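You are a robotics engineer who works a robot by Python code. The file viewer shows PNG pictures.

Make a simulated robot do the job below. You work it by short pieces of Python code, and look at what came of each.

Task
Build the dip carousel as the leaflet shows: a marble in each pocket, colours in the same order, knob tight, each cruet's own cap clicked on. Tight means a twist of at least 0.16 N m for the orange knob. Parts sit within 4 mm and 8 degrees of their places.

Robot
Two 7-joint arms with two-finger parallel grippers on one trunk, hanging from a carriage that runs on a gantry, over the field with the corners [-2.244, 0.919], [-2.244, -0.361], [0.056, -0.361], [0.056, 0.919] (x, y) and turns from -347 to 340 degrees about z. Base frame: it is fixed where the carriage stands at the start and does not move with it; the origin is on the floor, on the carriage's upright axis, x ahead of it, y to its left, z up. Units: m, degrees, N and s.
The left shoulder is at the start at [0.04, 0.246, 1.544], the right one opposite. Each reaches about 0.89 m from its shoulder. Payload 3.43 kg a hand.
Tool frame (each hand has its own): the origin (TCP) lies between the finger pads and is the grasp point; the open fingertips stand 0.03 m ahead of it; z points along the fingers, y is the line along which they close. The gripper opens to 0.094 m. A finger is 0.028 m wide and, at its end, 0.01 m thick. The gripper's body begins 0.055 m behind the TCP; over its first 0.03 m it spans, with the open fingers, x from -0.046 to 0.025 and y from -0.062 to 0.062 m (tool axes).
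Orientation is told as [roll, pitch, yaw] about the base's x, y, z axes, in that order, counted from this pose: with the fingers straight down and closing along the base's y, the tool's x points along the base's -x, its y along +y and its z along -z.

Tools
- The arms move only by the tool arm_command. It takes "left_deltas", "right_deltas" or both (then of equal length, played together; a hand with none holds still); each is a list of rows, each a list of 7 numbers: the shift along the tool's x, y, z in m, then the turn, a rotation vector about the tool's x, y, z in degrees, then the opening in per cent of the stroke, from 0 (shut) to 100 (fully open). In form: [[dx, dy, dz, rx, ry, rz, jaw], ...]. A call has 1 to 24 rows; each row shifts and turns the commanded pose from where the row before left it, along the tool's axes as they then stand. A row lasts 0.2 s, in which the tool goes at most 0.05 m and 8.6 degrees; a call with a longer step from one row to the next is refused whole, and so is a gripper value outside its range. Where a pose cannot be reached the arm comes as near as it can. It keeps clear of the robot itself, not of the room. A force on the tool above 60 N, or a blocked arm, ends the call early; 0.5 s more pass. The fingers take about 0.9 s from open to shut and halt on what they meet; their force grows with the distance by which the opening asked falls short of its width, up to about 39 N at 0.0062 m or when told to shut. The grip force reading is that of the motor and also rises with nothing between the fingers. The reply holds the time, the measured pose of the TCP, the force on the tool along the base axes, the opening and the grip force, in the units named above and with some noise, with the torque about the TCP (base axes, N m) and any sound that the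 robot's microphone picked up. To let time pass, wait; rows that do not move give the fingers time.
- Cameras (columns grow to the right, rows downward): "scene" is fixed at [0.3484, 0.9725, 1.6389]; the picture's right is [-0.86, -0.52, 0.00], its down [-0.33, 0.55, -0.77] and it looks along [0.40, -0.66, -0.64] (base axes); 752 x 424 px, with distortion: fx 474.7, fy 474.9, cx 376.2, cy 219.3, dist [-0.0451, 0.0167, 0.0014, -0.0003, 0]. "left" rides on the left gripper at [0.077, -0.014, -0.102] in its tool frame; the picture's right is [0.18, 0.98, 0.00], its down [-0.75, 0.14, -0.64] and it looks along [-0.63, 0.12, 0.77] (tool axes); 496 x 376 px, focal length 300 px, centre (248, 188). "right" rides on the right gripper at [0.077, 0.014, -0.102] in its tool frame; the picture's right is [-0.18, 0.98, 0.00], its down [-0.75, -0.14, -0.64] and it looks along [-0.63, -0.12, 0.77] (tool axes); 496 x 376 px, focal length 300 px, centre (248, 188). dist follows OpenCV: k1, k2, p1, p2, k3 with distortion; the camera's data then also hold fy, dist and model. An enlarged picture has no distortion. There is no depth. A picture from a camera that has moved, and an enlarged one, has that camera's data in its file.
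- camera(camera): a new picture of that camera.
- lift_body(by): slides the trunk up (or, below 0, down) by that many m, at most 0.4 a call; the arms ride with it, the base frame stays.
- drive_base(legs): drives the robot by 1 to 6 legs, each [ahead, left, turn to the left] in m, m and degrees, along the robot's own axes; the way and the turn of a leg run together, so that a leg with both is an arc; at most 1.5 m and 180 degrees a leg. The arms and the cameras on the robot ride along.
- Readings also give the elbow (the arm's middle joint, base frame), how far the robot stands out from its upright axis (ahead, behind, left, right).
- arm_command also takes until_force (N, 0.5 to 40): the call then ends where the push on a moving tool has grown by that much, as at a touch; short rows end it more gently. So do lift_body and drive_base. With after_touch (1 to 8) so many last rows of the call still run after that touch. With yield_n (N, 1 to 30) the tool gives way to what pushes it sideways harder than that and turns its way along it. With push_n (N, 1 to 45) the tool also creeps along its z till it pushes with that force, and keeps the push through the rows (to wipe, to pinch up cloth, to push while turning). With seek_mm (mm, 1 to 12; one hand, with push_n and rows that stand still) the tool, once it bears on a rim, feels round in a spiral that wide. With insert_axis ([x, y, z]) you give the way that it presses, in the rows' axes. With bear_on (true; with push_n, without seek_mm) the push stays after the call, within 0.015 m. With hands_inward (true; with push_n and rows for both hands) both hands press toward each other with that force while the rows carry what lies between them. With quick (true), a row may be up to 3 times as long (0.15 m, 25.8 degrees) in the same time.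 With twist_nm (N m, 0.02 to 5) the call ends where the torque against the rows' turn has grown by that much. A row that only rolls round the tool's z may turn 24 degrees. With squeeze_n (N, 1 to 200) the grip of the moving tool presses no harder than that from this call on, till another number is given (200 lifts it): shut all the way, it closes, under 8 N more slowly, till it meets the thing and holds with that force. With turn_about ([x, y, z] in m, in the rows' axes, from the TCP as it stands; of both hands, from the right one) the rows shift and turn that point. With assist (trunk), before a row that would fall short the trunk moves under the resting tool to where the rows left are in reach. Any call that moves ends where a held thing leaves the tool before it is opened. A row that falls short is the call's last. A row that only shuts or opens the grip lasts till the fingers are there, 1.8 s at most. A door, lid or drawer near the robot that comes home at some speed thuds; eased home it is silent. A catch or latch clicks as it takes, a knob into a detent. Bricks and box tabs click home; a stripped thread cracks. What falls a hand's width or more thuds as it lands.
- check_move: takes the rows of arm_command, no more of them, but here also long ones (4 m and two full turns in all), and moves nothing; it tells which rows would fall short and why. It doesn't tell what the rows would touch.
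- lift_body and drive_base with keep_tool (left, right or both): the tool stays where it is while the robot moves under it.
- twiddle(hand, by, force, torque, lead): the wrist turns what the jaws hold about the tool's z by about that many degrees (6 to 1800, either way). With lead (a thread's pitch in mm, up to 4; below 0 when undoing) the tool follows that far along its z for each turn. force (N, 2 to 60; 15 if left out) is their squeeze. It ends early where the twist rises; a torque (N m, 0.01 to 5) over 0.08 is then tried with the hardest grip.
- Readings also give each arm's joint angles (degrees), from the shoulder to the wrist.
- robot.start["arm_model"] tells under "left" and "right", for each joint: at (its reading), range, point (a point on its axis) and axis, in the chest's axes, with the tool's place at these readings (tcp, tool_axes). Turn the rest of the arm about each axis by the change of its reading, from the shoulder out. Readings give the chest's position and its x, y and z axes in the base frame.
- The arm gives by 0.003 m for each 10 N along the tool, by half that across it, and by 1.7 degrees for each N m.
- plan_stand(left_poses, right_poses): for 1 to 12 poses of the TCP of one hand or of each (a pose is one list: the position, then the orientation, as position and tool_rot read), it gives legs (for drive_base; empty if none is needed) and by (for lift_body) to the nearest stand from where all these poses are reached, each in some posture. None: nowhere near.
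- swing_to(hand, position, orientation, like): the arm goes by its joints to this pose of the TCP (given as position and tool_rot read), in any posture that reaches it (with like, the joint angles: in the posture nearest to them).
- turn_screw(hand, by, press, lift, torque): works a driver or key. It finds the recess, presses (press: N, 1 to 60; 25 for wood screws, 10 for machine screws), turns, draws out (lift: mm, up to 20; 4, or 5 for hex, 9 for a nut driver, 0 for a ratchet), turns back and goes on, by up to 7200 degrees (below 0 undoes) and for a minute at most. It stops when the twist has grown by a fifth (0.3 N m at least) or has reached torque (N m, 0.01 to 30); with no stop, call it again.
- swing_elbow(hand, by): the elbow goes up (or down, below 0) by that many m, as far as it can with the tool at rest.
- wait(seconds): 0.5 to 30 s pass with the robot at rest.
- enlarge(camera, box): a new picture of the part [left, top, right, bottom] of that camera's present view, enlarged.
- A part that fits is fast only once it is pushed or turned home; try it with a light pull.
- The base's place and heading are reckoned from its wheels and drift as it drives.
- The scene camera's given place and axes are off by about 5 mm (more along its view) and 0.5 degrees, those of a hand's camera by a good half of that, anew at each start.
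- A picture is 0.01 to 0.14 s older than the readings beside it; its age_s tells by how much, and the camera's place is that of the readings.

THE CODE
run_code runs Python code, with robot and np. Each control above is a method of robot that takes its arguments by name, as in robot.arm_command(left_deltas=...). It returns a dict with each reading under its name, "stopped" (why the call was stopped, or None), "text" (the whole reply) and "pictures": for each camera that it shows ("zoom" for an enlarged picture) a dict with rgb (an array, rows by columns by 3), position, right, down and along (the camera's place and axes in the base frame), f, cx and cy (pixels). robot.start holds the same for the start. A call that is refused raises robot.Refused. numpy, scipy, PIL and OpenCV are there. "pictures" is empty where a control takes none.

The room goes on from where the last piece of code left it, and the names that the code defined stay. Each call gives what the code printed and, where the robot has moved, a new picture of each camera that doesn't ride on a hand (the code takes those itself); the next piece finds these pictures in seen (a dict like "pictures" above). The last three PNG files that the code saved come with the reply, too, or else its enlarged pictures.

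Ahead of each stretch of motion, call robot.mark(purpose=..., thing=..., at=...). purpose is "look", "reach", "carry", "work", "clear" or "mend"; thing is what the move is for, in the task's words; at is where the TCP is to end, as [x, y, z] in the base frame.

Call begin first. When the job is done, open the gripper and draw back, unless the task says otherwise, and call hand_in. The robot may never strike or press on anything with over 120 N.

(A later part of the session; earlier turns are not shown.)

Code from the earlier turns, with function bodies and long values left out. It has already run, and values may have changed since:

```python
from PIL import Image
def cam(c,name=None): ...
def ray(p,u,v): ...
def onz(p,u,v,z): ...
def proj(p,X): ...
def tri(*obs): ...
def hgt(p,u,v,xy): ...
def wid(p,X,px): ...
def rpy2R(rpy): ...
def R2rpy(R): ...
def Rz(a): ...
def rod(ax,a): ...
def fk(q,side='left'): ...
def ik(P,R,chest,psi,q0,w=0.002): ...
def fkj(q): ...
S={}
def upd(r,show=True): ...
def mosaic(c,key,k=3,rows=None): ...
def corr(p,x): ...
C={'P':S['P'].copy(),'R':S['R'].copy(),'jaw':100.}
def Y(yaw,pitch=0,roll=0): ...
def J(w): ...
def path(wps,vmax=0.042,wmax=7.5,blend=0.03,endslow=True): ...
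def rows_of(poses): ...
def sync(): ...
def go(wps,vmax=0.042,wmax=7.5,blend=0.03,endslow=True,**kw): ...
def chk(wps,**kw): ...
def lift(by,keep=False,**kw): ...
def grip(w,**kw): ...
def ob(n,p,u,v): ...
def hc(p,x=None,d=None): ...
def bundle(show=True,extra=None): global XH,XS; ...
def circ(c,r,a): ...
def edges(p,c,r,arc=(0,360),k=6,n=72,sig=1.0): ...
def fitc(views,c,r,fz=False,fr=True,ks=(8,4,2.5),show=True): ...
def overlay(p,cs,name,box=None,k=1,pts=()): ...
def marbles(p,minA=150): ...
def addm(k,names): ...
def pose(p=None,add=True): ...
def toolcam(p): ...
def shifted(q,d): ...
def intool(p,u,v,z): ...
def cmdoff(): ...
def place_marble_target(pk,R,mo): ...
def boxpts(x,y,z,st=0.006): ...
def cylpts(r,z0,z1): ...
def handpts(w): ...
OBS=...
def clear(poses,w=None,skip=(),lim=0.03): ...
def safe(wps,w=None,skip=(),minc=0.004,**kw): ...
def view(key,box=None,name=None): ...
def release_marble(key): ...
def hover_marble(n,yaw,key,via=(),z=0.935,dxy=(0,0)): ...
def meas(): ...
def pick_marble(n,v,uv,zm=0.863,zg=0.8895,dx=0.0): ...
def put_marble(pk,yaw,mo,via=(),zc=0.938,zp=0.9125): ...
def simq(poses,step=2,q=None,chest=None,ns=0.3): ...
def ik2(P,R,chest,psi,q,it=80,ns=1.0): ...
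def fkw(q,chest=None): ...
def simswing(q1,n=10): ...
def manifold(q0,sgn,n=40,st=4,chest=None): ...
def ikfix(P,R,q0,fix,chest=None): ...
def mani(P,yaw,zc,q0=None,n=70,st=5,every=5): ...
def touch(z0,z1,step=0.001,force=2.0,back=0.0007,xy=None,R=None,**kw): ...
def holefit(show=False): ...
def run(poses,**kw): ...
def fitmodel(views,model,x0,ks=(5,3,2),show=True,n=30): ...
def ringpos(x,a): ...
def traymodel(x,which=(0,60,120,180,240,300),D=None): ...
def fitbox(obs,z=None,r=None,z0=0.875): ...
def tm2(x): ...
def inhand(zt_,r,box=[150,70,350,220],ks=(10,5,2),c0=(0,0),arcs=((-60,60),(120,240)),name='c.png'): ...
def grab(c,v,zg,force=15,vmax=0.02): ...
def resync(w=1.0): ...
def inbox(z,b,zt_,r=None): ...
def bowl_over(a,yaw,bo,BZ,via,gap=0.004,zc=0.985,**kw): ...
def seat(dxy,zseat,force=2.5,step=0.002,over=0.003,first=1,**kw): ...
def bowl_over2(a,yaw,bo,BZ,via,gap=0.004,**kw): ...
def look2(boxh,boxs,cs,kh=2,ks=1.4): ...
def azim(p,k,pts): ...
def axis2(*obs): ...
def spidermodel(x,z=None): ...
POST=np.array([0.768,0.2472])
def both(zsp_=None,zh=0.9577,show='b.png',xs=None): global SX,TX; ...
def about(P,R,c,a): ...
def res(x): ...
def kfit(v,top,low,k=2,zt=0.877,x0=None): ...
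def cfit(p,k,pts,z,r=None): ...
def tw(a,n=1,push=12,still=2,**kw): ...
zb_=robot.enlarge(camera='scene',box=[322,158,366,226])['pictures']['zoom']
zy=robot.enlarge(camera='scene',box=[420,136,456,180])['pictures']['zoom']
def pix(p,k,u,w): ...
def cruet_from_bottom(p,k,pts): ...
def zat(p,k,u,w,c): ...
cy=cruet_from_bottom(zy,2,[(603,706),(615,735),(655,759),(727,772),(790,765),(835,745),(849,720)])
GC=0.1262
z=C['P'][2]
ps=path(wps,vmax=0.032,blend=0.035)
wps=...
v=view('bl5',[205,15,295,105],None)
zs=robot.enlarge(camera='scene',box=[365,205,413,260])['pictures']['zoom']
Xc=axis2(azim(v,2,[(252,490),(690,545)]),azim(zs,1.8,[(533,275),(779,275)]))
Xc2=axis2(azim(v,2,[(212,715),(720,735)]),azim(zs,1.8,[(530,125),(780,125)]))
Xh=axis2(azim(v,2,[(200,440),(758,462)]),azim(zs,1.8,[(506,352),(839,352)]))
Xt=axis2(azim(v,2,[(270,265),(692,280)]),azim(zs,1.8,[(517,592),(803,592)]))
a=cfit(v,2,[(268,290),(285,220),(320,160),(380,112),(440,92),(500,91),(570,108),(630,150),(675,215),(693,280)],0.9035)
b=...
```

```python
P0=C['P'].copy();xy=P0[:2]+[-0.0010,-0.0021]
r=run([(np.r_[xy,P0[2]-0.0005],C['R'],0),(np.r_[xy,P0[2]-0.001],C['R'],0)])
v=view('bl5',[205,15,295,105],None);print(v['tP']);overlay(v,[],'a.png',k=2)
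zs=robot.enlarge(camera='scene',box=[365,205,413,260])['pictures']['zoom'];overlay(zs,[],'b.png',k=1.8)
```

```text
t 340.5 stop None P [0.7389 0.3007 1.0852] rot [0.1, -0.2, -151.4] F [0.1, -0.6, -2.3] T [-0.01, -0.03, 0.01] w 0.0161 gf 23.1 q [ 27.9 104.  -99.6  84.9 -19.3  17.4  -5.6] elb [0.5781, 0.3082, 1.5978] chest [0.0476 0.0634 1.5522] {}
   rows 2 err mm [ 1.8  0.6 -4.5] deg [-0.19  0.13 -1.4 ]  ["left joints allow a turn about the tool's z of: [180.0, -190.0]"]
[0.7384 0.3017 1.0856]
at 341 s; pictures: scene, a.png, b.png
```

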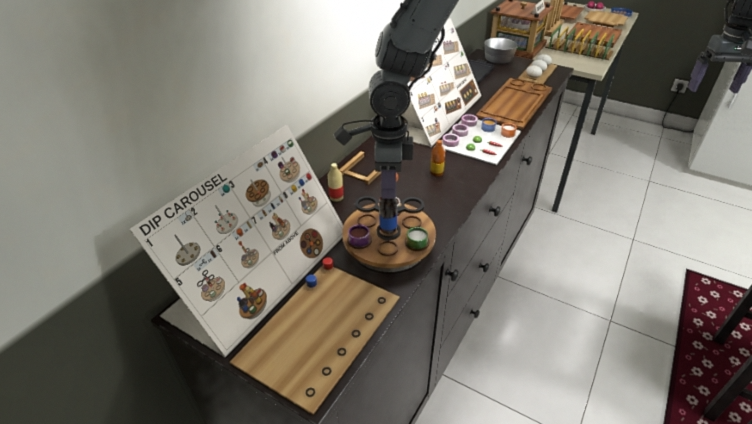

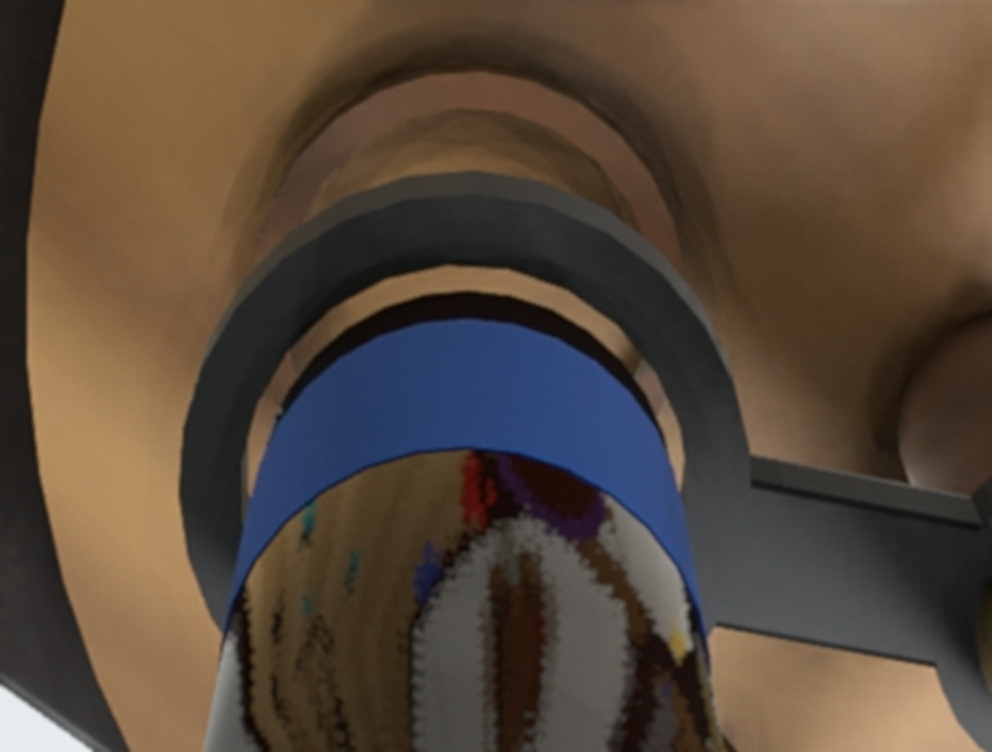

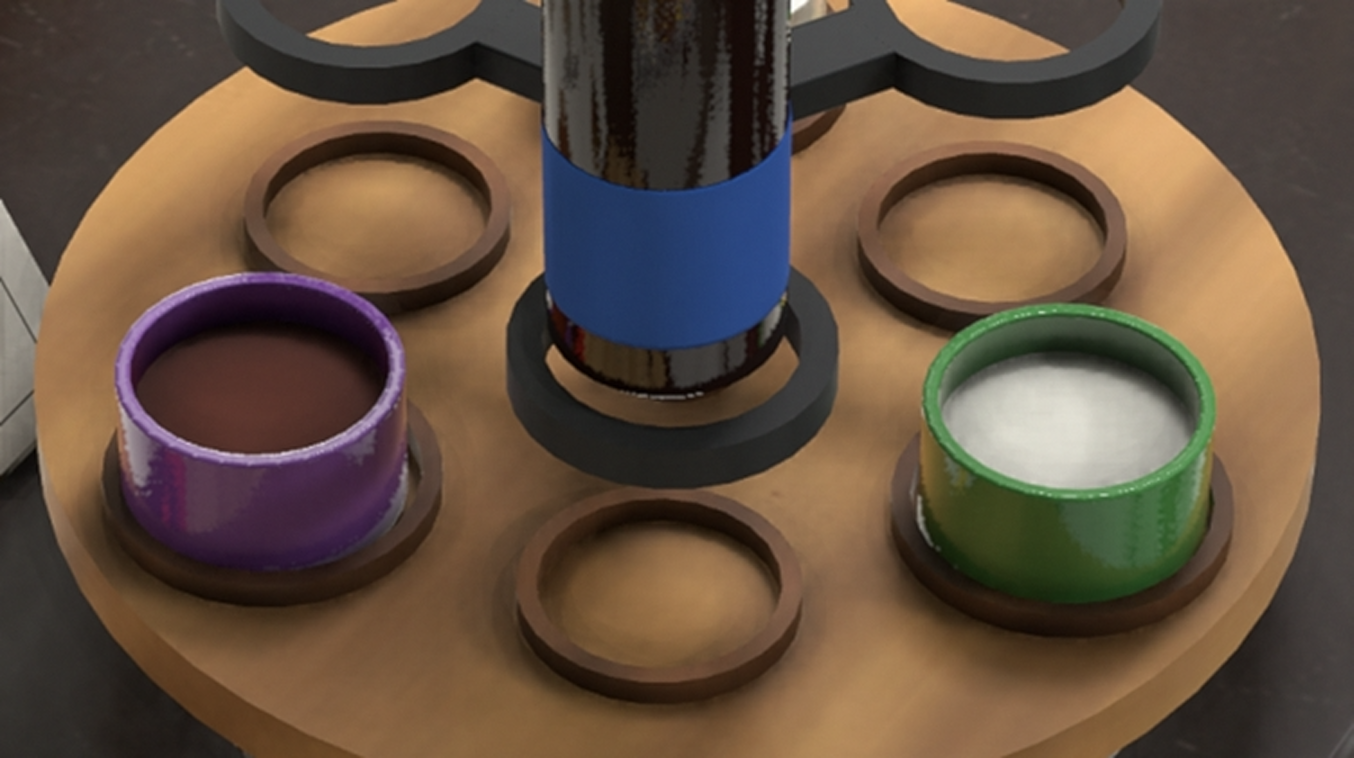

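```python
r=lift(-0.051,until_force=3)
v=view('bl6',[205,15,295,125],None);print(v['tP']);overlay(v,[],'a.png',k=2)
zs=robot.enlarge(camera='scene',box=[365,205,413,260])['pictures']['zoom'];overlay(zs,[],'b.png',k=1.8)
```

```text
t 344.4 stop None P [0.739  0.3013 1.0354] rot [0.1, -0.2, -151.0] F [1.3, -0.3, -1.9] T [-0.01, -0.01, -0.01] w 0.0161 gf 23.4 q [  29.4  104.1 -100.4   84.9  -20.1   17.3   -5.5] elb [0.5762, 0.3087, 1.5446] chest [0.0485 0.0638 1.502 ] {}
   err mm [ 1.9  1.2 -3.3]
[0.7388 0.3012 1.0353]
at 344 s; pictures: scene, a.png, b.png
```

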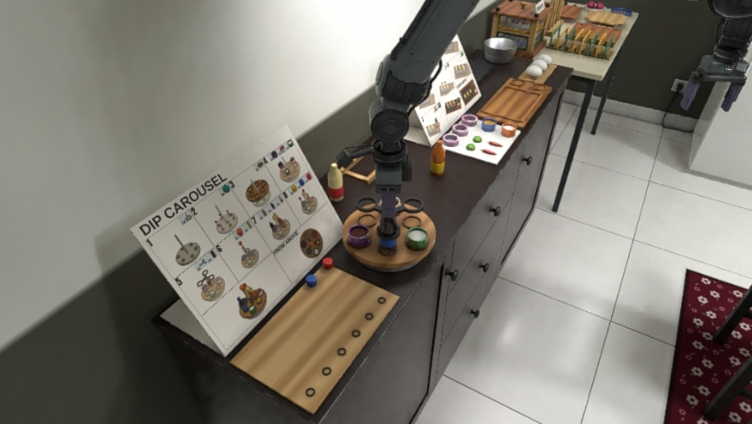

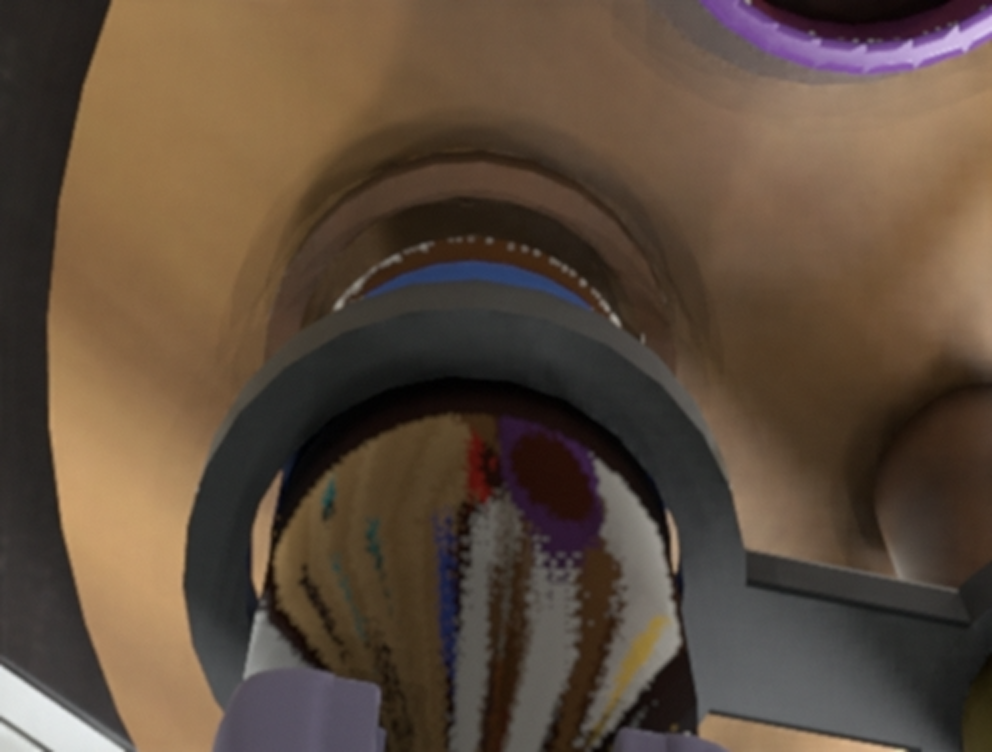

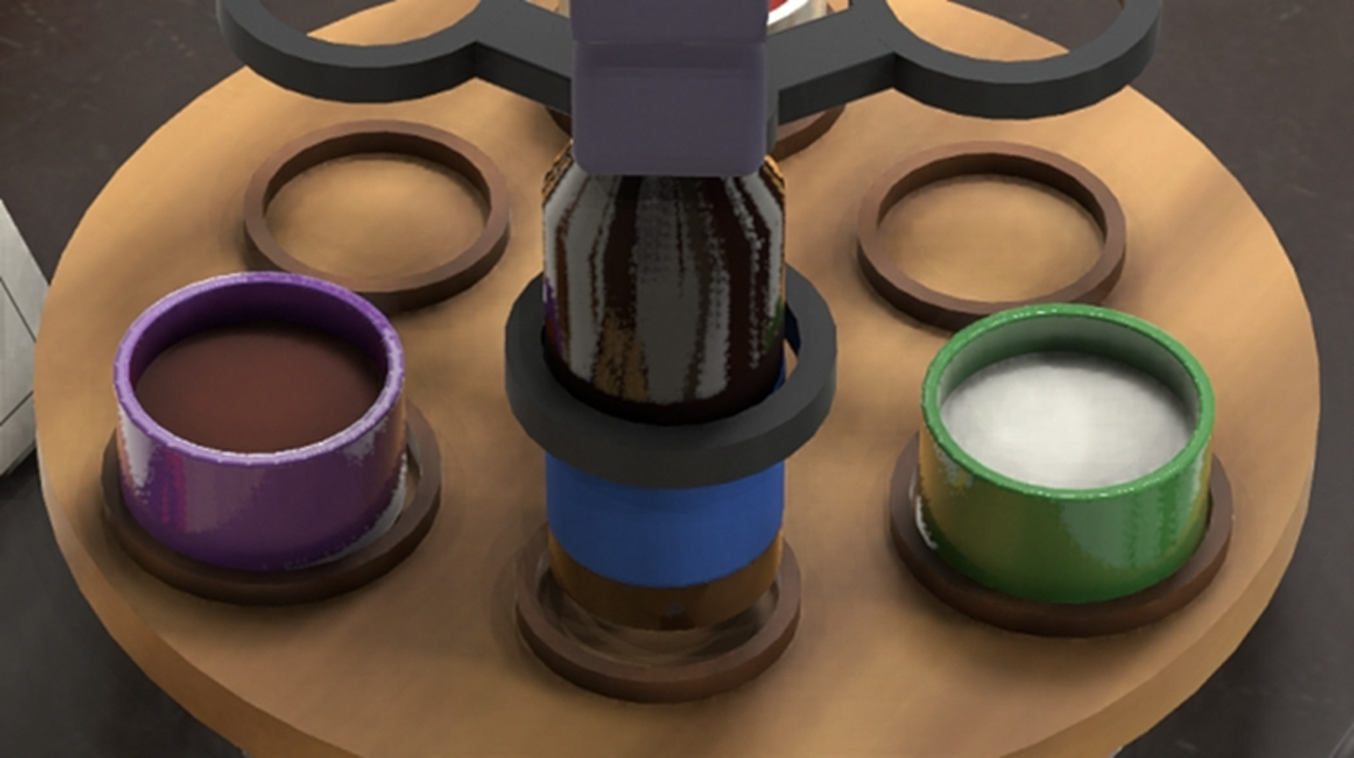

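```python
P0=C['P'].copy();xy=P0[:2]+[0.0005,0.0006]
r=run([(np.r_[xy,P0[2]-dz],C['R'],0) for dz in (0.001,0.003,0.005,0.007,0.0085,0.010,0.0115,0.013,0.0145)],until_force=3)
print(meas(),0.899+GC)
zs=robot.enlarge(camera='scene',box=[365,205,413,260])['pictures']['zoom'];overlay(zs,[],'b.png',k=1.8)
```

```text
t 346.3 stop stopped in row 7 (left hand): the force on the tool changed by as much as was asked; the commanded pose now lies on the row's line, as far along as the tool got P [0.7388 0.3034 1.0254] rot [0.1, -0.1, -150.9] F [0.6, -0.9, -0.3] T [0.05, -0.01, -0.02] w 0.0161 gf 23.5 q [  29.2  102.6 -101.5   83.5  -18.7   17.4   -5. ] elb [0.5773, 0.306, 1.5368] chest [0.0486 0.0639 1.5021] {}
    ["left joints allow a turn about the tool's z of: [180.0, -190.0]"]
[0.7395 0.3033 1.0256] 1.0252000000000001
at 346 s; pictures: scene, b.png
```

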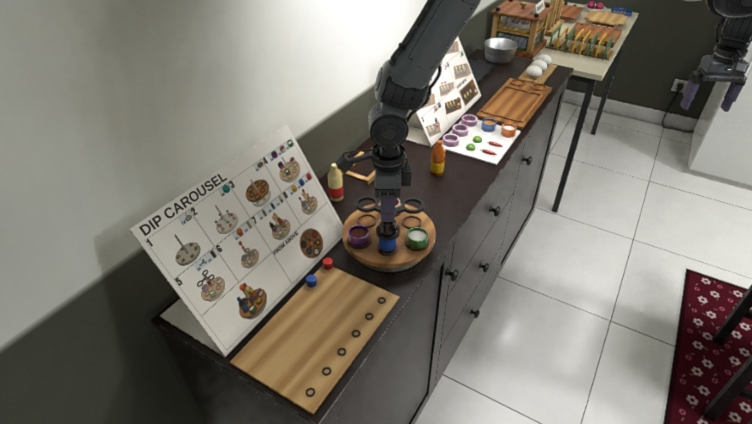

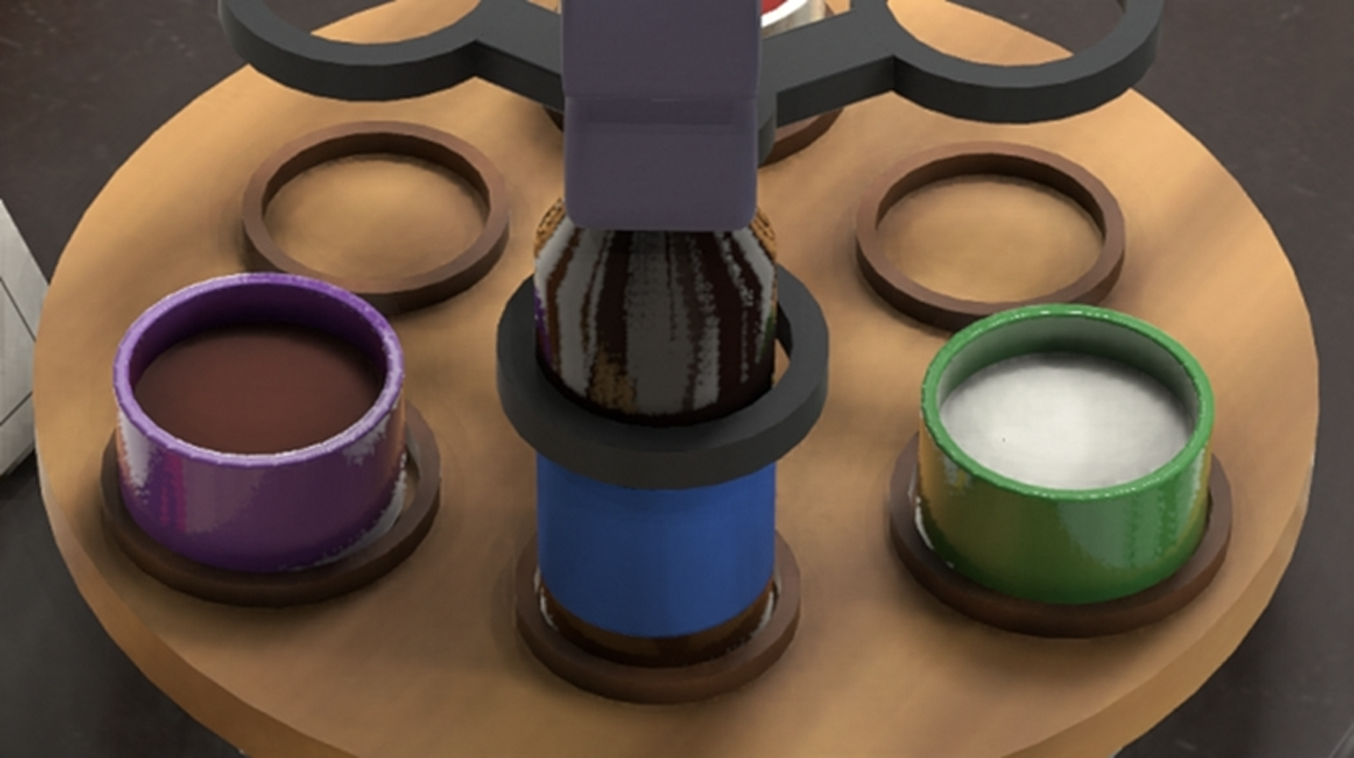

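```python
print([onz(hc(zb_),*pix(zb_,2,u,w),0.8495).round(3) for u,w in ((745,3),(690,50),(560,165),(440,268))])
print({k:(X.min(0).round(3),X.max(0).round(3)) for k,X in handpts(0.034).items()})
pr=cam('right','c.png');print(pr['position'],pr['along'])
ps_=cam('scene');print([onz(hc(ps_),u,w,0).round(2) for u,w in ((686,270),(668,420),(718,332),(700,402))])
OBS['bcr']=(0.7395,0.3025,0.0195,0.986);OBS['bcrn']=(0.7395,0.3025,0.009,1.007)
cr=np.array([0.9872,0.1549]);Rr=Y(180,-17);print(Rr[:,2])
def tcp_for(c,ztip,R): return np.r_[c,ztip]-R[:,2]*0.031
Pg=tcp_for(cr,0.9475,Rr);print(Pg)
for ch in (1.50,):
    dz=ch-1.35
    wps=[([0.7395,0.3035,1.06],Y(210)),([0.80,0.315,1.10],Y(203,-3)),([0.90,0.24,1.125],Y(190,-10)),(Pg+[0,0,dz],Rr)]
    ps=path(wps,vmax=0.036);simq(ps);print(robot.check_move(left_deltas=rows_of(ps))['text']);clear(ps,0.033)
```

```text
[array([ 1.084, -0.02 ,  0.85 ]), array([1.084, 0.005, 0.85 ]), array([1.082, 0.061, 0.85 ]), array([1.081, 0.11 , 0.85 ])]
{'body': (array([-0.025, -0.05 , -0.115]), array([ 0.025,  0.05 , -0.055])), 'box': (array([-0.046, -0.03 , -0.12 ]), array([-0.02 ,  0.03 , -0.065])), 'flange': (array([-0.052, -0.052, -0.225]), array([ 0.052,  0.052, -0.11 ])), 'cam': (array([ 0.03 , -0.034, -0.14 ]), array([ 0.1  ,  0.006, -0.082])), 'fingers': (array([-0.016, -0.035, -0.085]), array([0.016, 0.035, 0.031]))}
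[ 0.183  -0.3729  1.1957] [ 0.1682 -0.6186 -0.7675]
[array([-0.07, -1.1 ,  0.  ]), array([-0.09, -0.26, -0.  ]), array([-0.22, -0.78,  0.  ]), array([-0.18, -0.39,  0.  ])]
[ 0.2924 -0.     -0.9563]
[0.9781 0.1549 0.9771]
0 [0.739 0.302 1.043] [ 29. 105. -99.  86. -21.  17.  -5.] 0.0 0.0 elb [0.57 0.31 1.55] j5 [0.72  0.289 1.308]
2 [0.788 0.311 1.091] [ 27. 108. -92.  81. -27.  22. -14.] 0.0 0.0 elb [0.57 0.31 1.57] j5 [0.755 0.289 1.352]
4 [0.847 0.28  1.112] [ 23. 104. -79.  72. -35.  22. -24.] 0.0 0.0 elb [0.58 0.29 1.55] j5 [0.798 0.253 1.37 ]
6 [0.903 0.235 1.124] [ 20.  96. -62.  59. -48.  17. -40.] 0.0 0.0 elb [0.6  0.27 1.52] j5 [0.841 0.21  1.381]
8 [0.952 0.183 1.126] [ 33.  81. -48.  38. -62.   1. -67.] 0.0 0.0 elb [0.61 0.23 1.45] j5 [0.884 0.178 1.386]
10 [0.978 0.155 1.127] [ 54.  71. -55.  16. -62.  -5. -86.] 0.0 0.0 elb [0.62 0.16 1.44] j5 [0.9   0.162 1.383]
every row is in reach
clear {'post/fingers': (0.0231, 0), 'sleeve/fingers': (0.0173, 0), 'knob/fingers': (0.0093, 1), 'bcr/fingers': (0.0174, 0), 'bcrn/fingers': (0.0072, 0)}
at 346 s; pictures: scene, c.png
```

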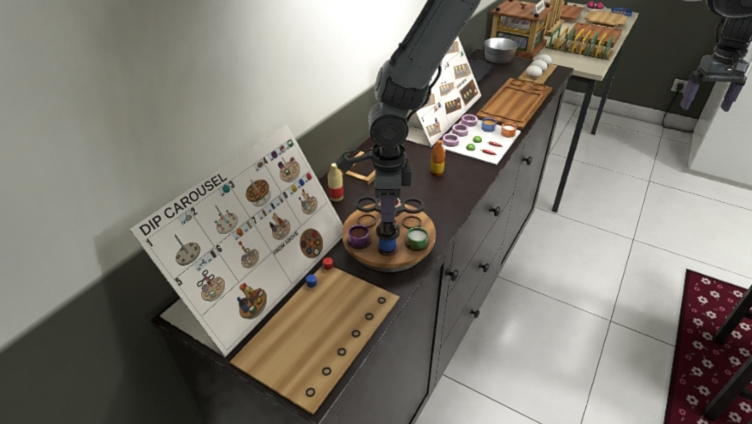

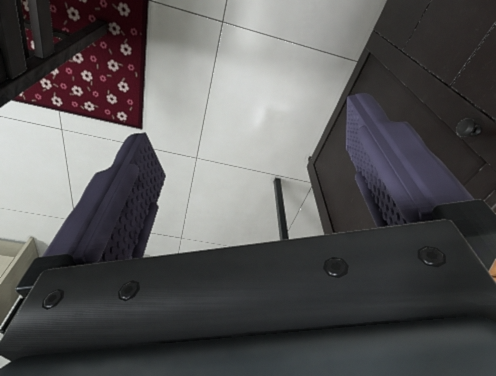

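```python
robot.mark(purpose='clear',thing='blue-label cruet',at=[0.7395,0.3035,1.06])
grip(0.033)
robot.mark(purpose='reach',thing='red-label cruet',at=[float(x) for x in Pg])
P0=C['P'].copy()
wps=[([P0[0],P0[1],1.065],Y(210)),([0.80,0.315,1.11],Y(203,-3)),([0.90,0.24,1.14],Y(190,-11)),(Pg+[0,0,0.17],Rr,J(0.034))]
r=safe(wps,vmax=0.036,minc=0.003)
lift(-0.135)
v=view('rd1',[180,70,320,190],None);print(v['tP'],v['tR'].round(3))
overlay(v,[(np.r_[cr,0.9565],0.007),(np.r_[cr,0.927],0.019)],'a.png',k=2)
zs=robot.enlarge(camera='scene',box=[315,140,360,185])['pictures']['zoom'];overlay(zs,[(np.r_[cr,0.9565],0.007)],'b.png',k=1.4,pts=[meas()+S['R']@[sx*0.014,sy*0.0175,0.031] for sx in(-1,1) for sy in (-1,1)])
```

```text
t 347.1 stop None P [0.7388 0.3035 1.0255] rot [0.1, -0.1, -150.9] F [-0.2, 0.1, 0.9] T [0.01, -0.04, 0.02] w 0.033 gf 0.1 q [  29.2  102.6 -101.5   83.5  -18.7   17.4   -5. ] elb [0.5773, 0.306, 1.5368] chest [0.0486 0.0639 1.5021] {}
   rows 1 err mm [1.2 2.8 0.1] deg [0. 0. 0.] [0.18, -0.26, 0.26] ["left joints allow a turn about the tool's z of: [180.0, -190.0]"]
clear {'post/fingers': (0.0227, 0), 'sleeve/fingers': (0.017, 0), 'knob/fingers': (0.0093, 1), 'bcr/fingers': (0.0168, 0), 'bcrn/fingers': (0.0068, 0)}
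t 350.0 stop None P [0.9778 0.1537 1.1477] rot [-0.3, 16.7, 179.8] F [-0.7, -0.6, 0.5] T [-0.02, 0.01, 0.04] w 0.033 gf 0.0 q [ 53.2  72.2 -45.2  17.6 -65.4 -13.1 -89.2] elb [0.6234, 0.1678, 1.4442] chest [0.0486 0.0639 1.5021] {}
   rows 12 err mm [-0.3 -1.2  0.6] deg [ 0.29  0.3  -0.11]  ["left joints allow a turn about the tool's z of: [100.0, -360.0]"]
t 352.1 stop None P [0.9794 0.1543 1.0122] rot [-0.3, 16.8, 179.9] F [1.2, -0.5, 0.0] T [-0.02, 0.03, 0.01] w 0.033 gf 0.2 q [ 55.6  72.1 -51.2  17.3 -65.1  -9.9 -87.3] elb [0.6202, 0.1657, 1.3121] chest [0.0474 0.0635 1.3671] {}
   err mm [ 1.3 -0.6  0.1]
[0.9788 0.1542 1.0132] [[ 0.957  0.002  0.292]
 [ 0.001 -1.     0.004]
 [ 0.292 -0.004 -0.956]]
at 352 s; pictures: scene, a.png, b.png
```

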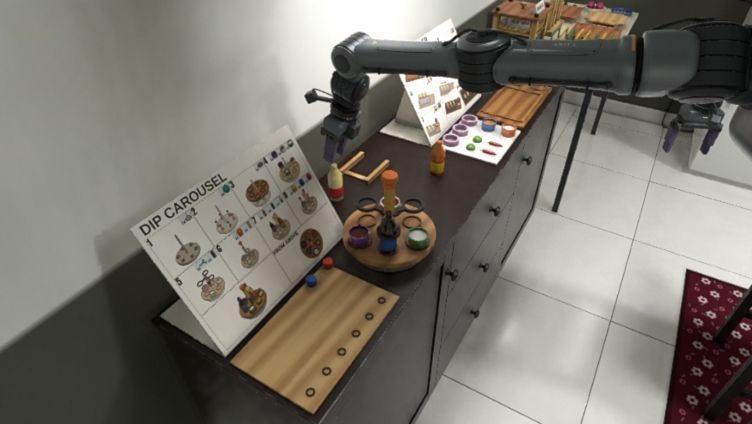

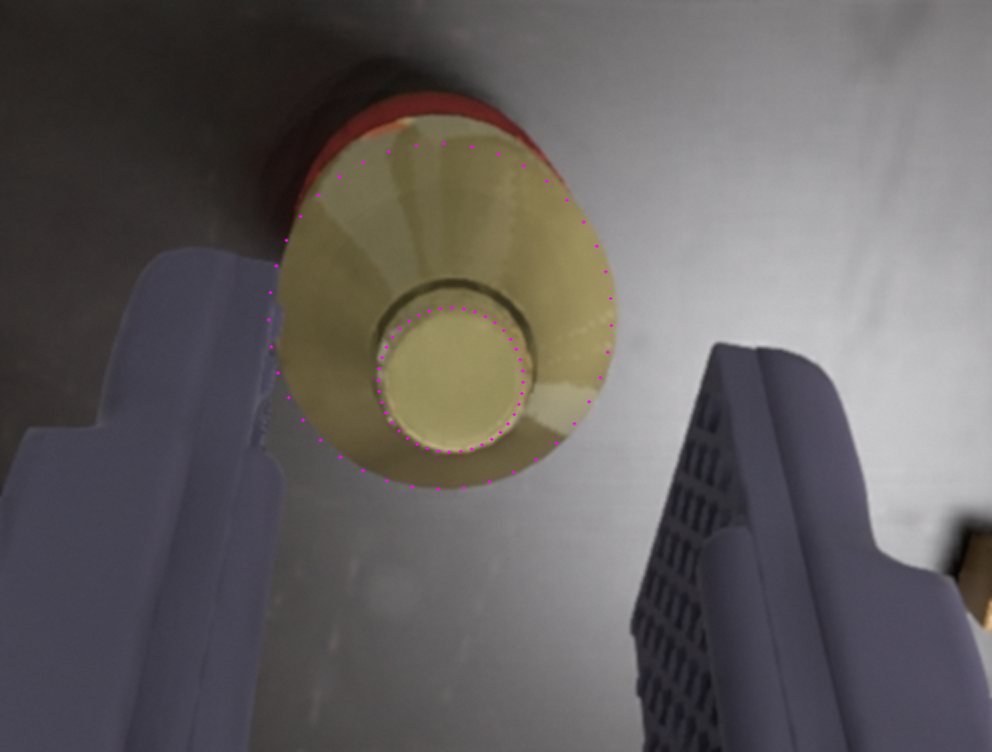

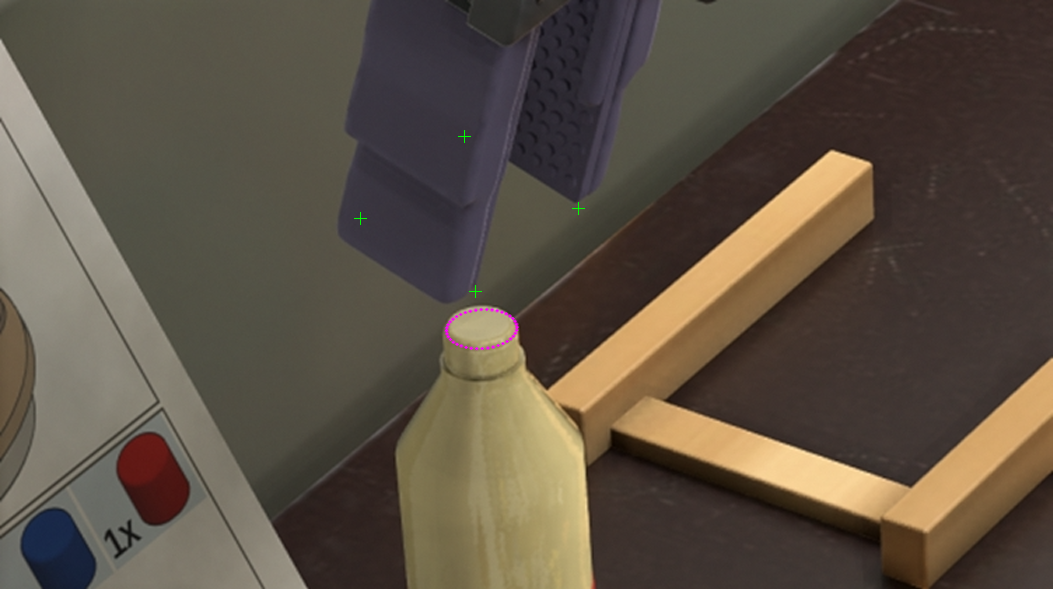

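```python
lift(-0.0365)
v=view('rd2',[180,110,320,230],None);print(v['tP'],meas())
overlay(v,[(np.r_[(v['tP']+v['tR']@[0,0,0.031])[:2],0.9565],0.007)],'a.png',k=2)
zs=robot.enlarge(camera='scene',box=[320,152,350,180])['pictures']['zoom'];overlay(zs,[(np.r_[cr,0.9565],0.007)],'b.png',k=1.4,pts=[meas()+S['R']@[sx*0.014,sy*0.0165,0.031] for sx in(-1,1) for sy in (-1,1)])
```

```text
t 353.2 stop None P [0.9797 0.1544 0.9764] rot [-0.2, 16.9, -180.0] F [-0.4, -0.8, 0.1] T [0.01, 0.0, -0.02] w 0.033 gf 0.0 q [ 55.2  72.9 -52.1  19.2 -65.3  -9.2 -85.7] elb [0.6235, 0.1704, 1.2728] chest [0.0475 0.0636 1.3291] {}
   err mm [ 1.6 -0.5  0.8]
[0.9795 0.1534 0.9763] [0.9796 0.1539 0.9764]
at 353 s; pictures: scene, a.png, b.png
```

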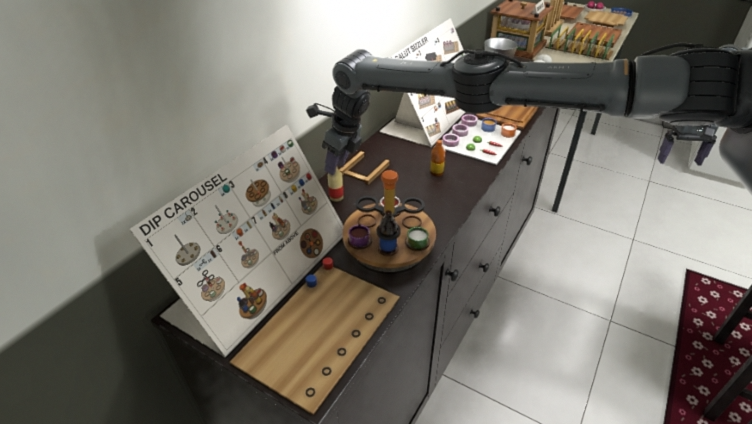

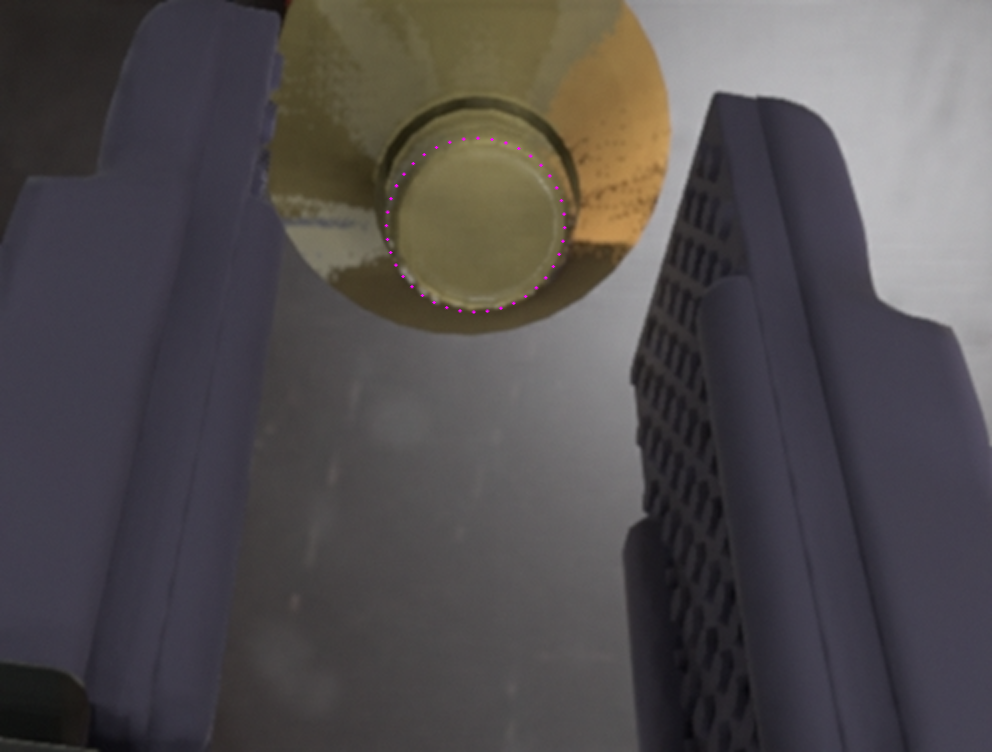

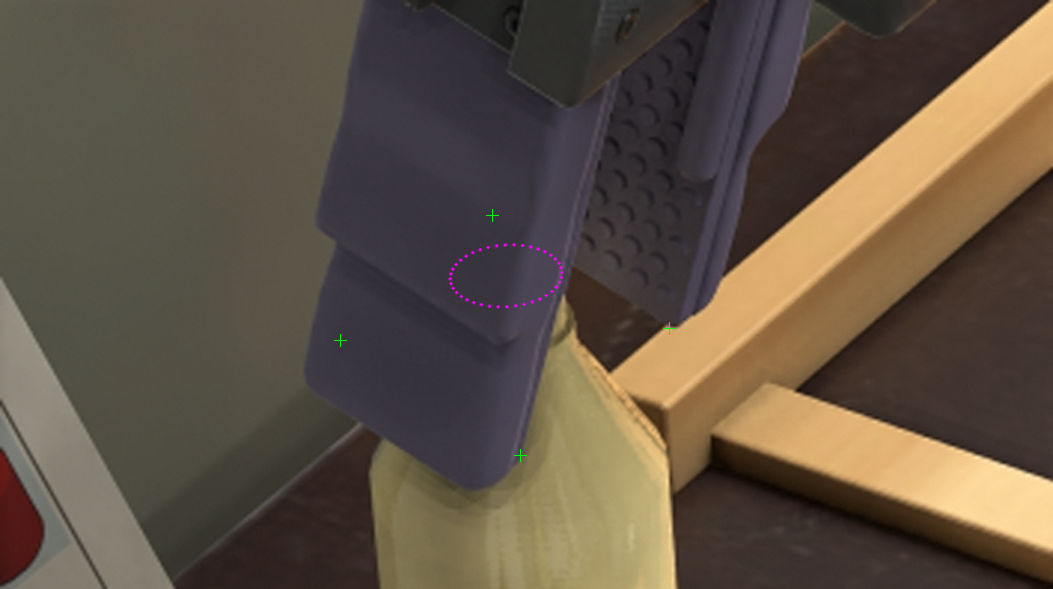

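```python
r=grip(0,squeeze_n=22)
v0=view('rd3',[180,60,320,200],None)
robot.mark(purpose='carry',thing='red-label cruet',at=[0.823,0.240,1.026])
lift(0.02)
v=view('rd4',[180,60,320,200],None)
Image.fromarray(np.hstack([np.asarray(v0['rgb']),np.asarray(v['rgb'])]).astype('uint8')).save('a.png')
zs=robot.enlarge(camera='scene',box=[315,145,360,205])['pictures']['zoom'];overlay(zs,[],'b.png',k=1.4)
```

```text
t 354.3 stop None P [0.9798 0.1545 0.9761] rot [-0.4, 16.9, 179.6] F [0.5, 0.3, 0.2] T [0.02, -0.01, -0.01] w 0.0165 gf 13.2 q [ 55.2  72.9 -52.2  19.1 -65.2  -8.9 -86.2] elb [0.6235, 0.1704, 1.2728] chest [0.0476 0.0636 1.3291] {}
   rows 1 err mm [ 1.7 -0.4  0.5] deg [ 0.38  0.1  -0.28] [-0.19, 0.24, 0.05] ["left joints allow a turn about the tool's z of: [100.0, -360.0]"]
t 355.3 stop None P [0.9785 0.1527 0.995 ] rot [-0.1, 17.0, 179.9] F [-0.1, -0.3, -1.2] T [0.02, 0.01, -0.01] w 0.0162 gf 23.0 q [ 51.1  73.1 -44.7  20.  -65.3 -12.1 -87.3] elb [0.6207, 0.1774, 1.2908] chest [0.0477 0.0628 1.35  ] {}
   err mm [ 0.4 -2.2 -0.6]
at 355 s; pictures: scene, a.png, b.png
```

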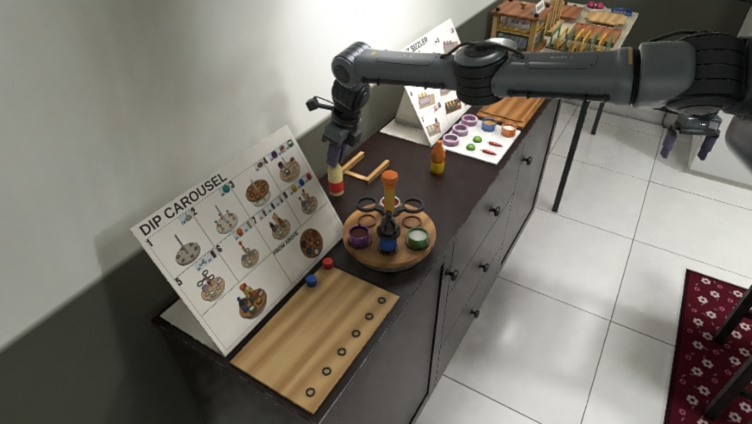

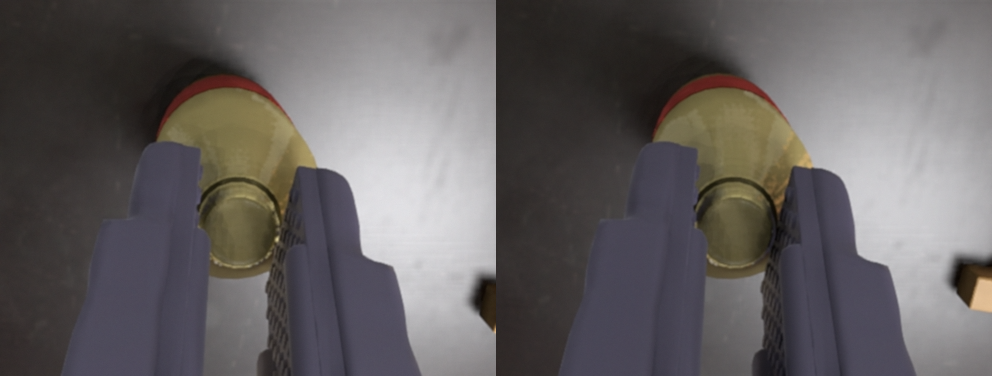

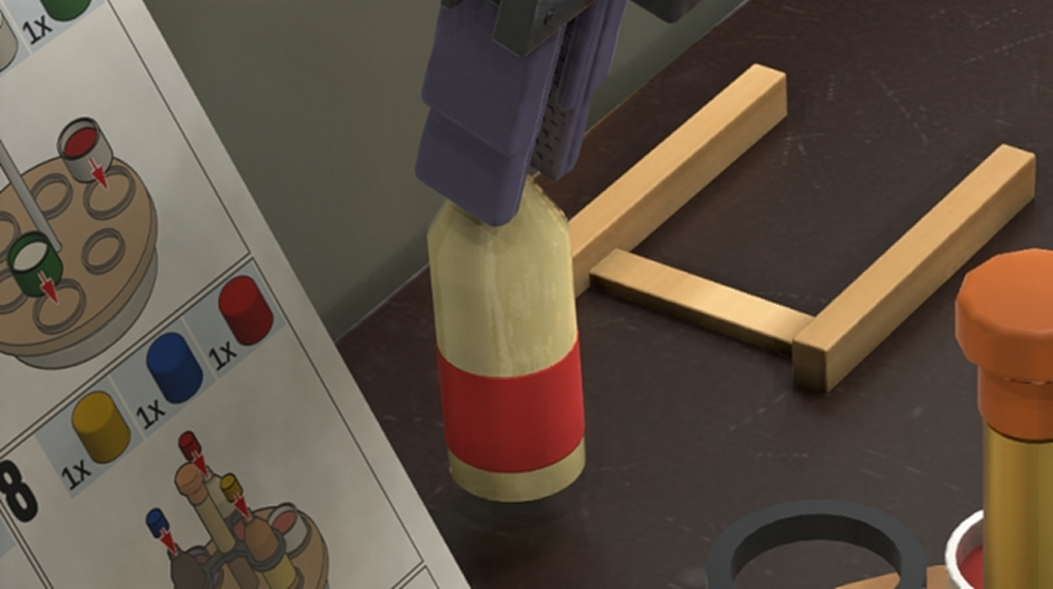

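```python
lift(0.103)
del OBS['rcr'],OBS['rcrn']
GC=0.1269;z=C['P'][2]
Rp=Y(215,-17);ring=np.array([0.8297,0.2446]);t=ring-Rp[:2,2]*0.031
wps=[([0.90,0.205,z+0.004],Y(197,-17)),([t[0],t[1],z+0.002],Rp),([t[0],t[1],0.9565+GC+0.008],Rp)]
ps=path(wps,vmax=0.022,blend=0.02);simq(ps)
r=safe(wps,w=0.016,vmax=0.022,blend=0.02)
v=view('rd5',[180,70,300,170],None);print(v['tP']);overlay(v,[],'a.png',k=2)
zs=robot.enlarge(camera='scene',box=[345,180,395,232])['pictures']['zoom'];overlay(zs,[],'b.png',k=1.8)
```

```text
t 357.1 stop None P [0.9789 0.154  1.0985] rot [-0.2, 16.9, 179.9] F [-0.2, 0.0, -0.4] T [0.01, -0.02, 0.0] w 0.0162 gf 23.1 q [ 52.2  72.9 -46.8  19.5 -65.2 -11.2 -87.1] elb [0.6195, 0.174, 1.3956] chest [0.0488 0.0629 1.4532] {}
   err mm [ 0.8 -0.9 -0.1]
0 [0.969 0.161 1.099] [ 39.  79. -43.  33. -65.  -7. -75.] 0.0 0.0 elb [0.62 0.21 1.4 ] j5 [0.893 0.168 1.356]
2 [0.933 0.184 1.101] [ 17.  93. -46.  59. -54.   5. -43.] 0.0 0.0 elb [0.6  0.26 1.46] j5 [0.852 0.165 1.356]
4 [0.895 0.207 1.102] [ 16. 102. -58.  73. -45.   7. -23.] 0.0 0.0 elb [0.59 0.28 1.5 ] j5 [0.814 0.176 1.356]
6 [0.856 0.224 1.102] [ 18. 108. -65.  84. -43.   4.  -8.] 0.0 0.0 elb [0.58 0.29 1.53] j5 [0.782 0.185 1.356]
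8 [0.822 0.239 1.098] [ 20. 111. -70.  91. -42.   2.   2.] 0.0 0.0 elb [0.57 0.3  1.55] j5 [0.756 0.193 1.354]
9 [0.822 0.239 1.091] [ 19. 110. -70.  91. -41.   2.   2.] 0.0 0.0 elb [0.57 0.29 1.54] j5 [0.756 0.193 1.347]
clear {'knob/fingers': (0.0224, 9)}
t 359.5 stop None P [0.8227 0.2387 1.09  ] rot [0.0, 16.8, -145.2] F [1.1, -0.2, -1.8] T [0.03, 0.0, 0.01] w 0.0162 gf 22.7 q [ 21.  109.8 -70.9  90.  -41.7   1.6   1.6] elb [0.576, 0.297, 1.5376] chest [0.0489 0.0629 1.4531] {}
   rows 10 err mm [ 0.4 -0.7 -1.4] deg [-0.11  0.16 -0.2 ]  ["left joints allow a turn about the tool's z of: [220.0, -180.0]"]
[0.8219 0.2395 1.0907]
at 359 s; pictures: scene, a.png, b.png
```

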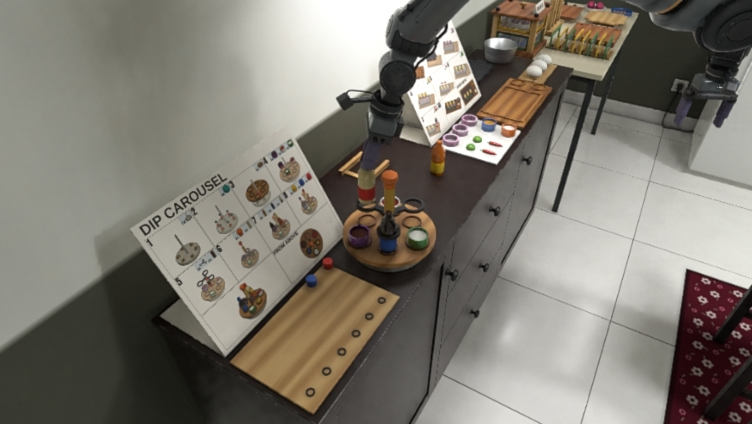

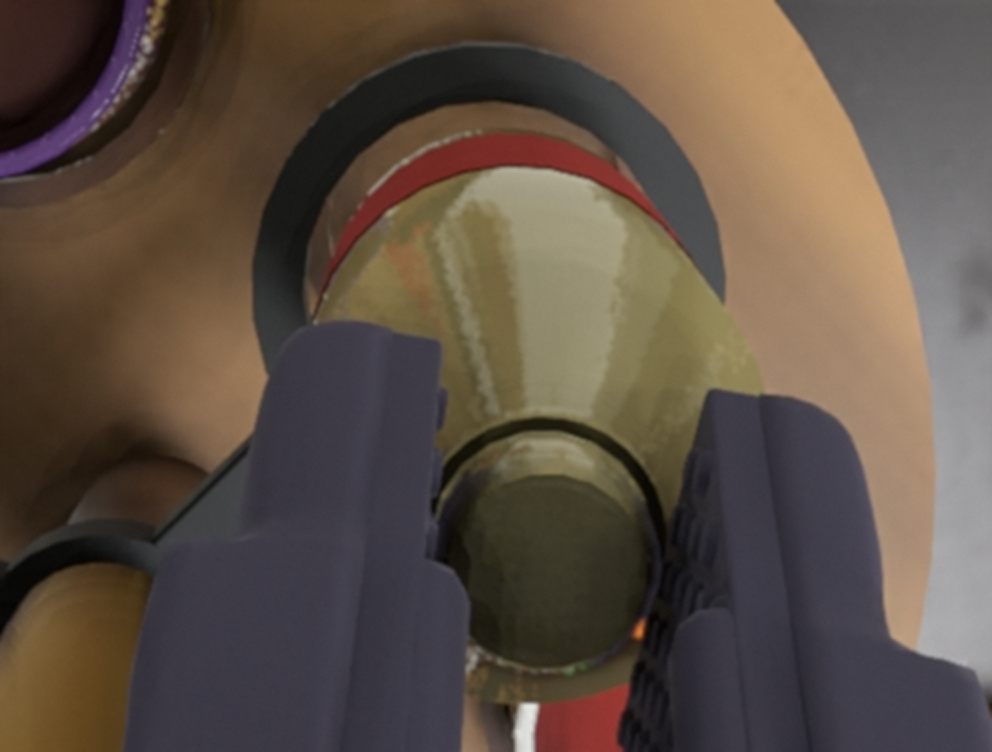

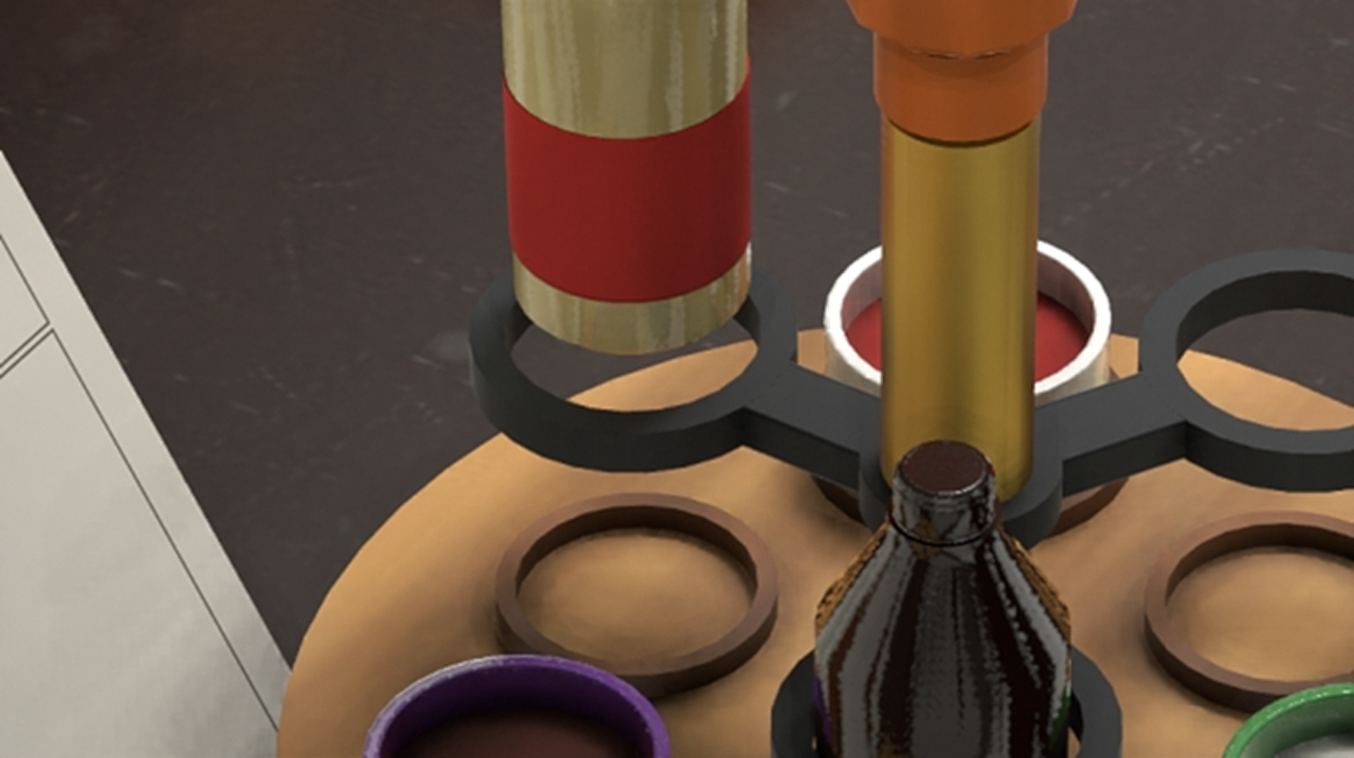

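```python
def zfront(p,k,u,w,c,r):
    o,d=ray(hc(p),*pix(p,k,u,w));dd=d[:2]/np.linalg.norm(d[:2]);t=((c-o[:2])@dd-r)/np.linalg.norm(d[:2]);return o[2]+t*d[2]
print('label z',zfront(zy,2,735,716,cy,0.0193)-0.8495,zfront(zy,2,745,541,cy,0.0193)-0.8495)
ho=[(253,290),(259,225),(282,168),(322,115),(375,72),(440,46),(500,42),(560,55),(620,88),(672,140),(706,195),(724,265)]
hi=[(305,280),(312,225),(335,180),(372,142),(420,114),(480,100),(540,108),(590,133),(625,163)]
lb=[(318,300),(335,255),(365,205),(410,163),(455,140),(500,133),(550,139),(600,160),(645,198)]
a=cfit(v,2,ho,0.9565);a=cfit(v,2,hi,0.9565,0.0204);b=cfit(v,2,lb,0.9634+0.0095,0.0193);print('hand: to holder',(a-b)[:2]*1000)
o=hc(v)['position'][:2]
def az(X): d=X[:2]-o;return (o,np.arctan2(d[1],d[0]),0.1)
Xc=axis2(az(b),azim(zs,1.8,[(510,240),(751,232)]));Xh=axis2(az(a),azim(zs,1.8,[(470,335),(797,335)]))
print((Xh-Xc)*1000,azim(zs,1.8,[(503,80),(750,70)]),azim(zs,1.8,[(510,240),(751,232)]))
h2=cfit(zs,1.8,[(470,335),(480,303),(505,278),(780,292),(797,335)],0.9565,0.0265)
h3=cfit(zs,1.8,[(511,345),(525,372),(560,397),(600,408),(640,411),(690,402),(730,382),(757,350)],0.9565,0.0204)
t3=cfit(zs,1.8,[(497,592),(505,560),(535,525),(585,499),(640,492),(700,502),(750,530),(772,562),(778,590)],0.9035,0.0235)
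print('tray-holder',(t3-h3)[:2]*1000)
```

```text
label z 0.011833175924468864 0.043217501243938417
  c [0.829  0.2453 0.0262] res mm 0.3
  c [0.829  0.2455 0.012 ] res mm 0.21
  c [0.8294 0.2437 0.012 ] res mm 0.52
hand: to holder [-0.3604  1.7438]
  axis [0.8298 0.2443] r [np.float64(0.004), np.float64(0.0191)]
  axis [0.829  0.2454] r [np.float64(0.004), np.float64(0.0262)]
[-0.7647  1.1385] (array([0.3505, 0.9761]), np.float64(-0.9911752349555248), np.float64(0.022015128172998666)) (array([0.3505, 0.9761]), np.float64(-0.9910113814605338), np.float64(0.021879662409548417))
  c [0.828  0.2473 0.012 ] res mm 0.36
  c [0.8287 0.2454 0.012 ] res mm 0.25
  c [0.8296 0.2459 0.012 ] res mm 0.59
tray-holder [0.8646 0.5494]
at 359 s; pictures: none, as the robot has not moved
```

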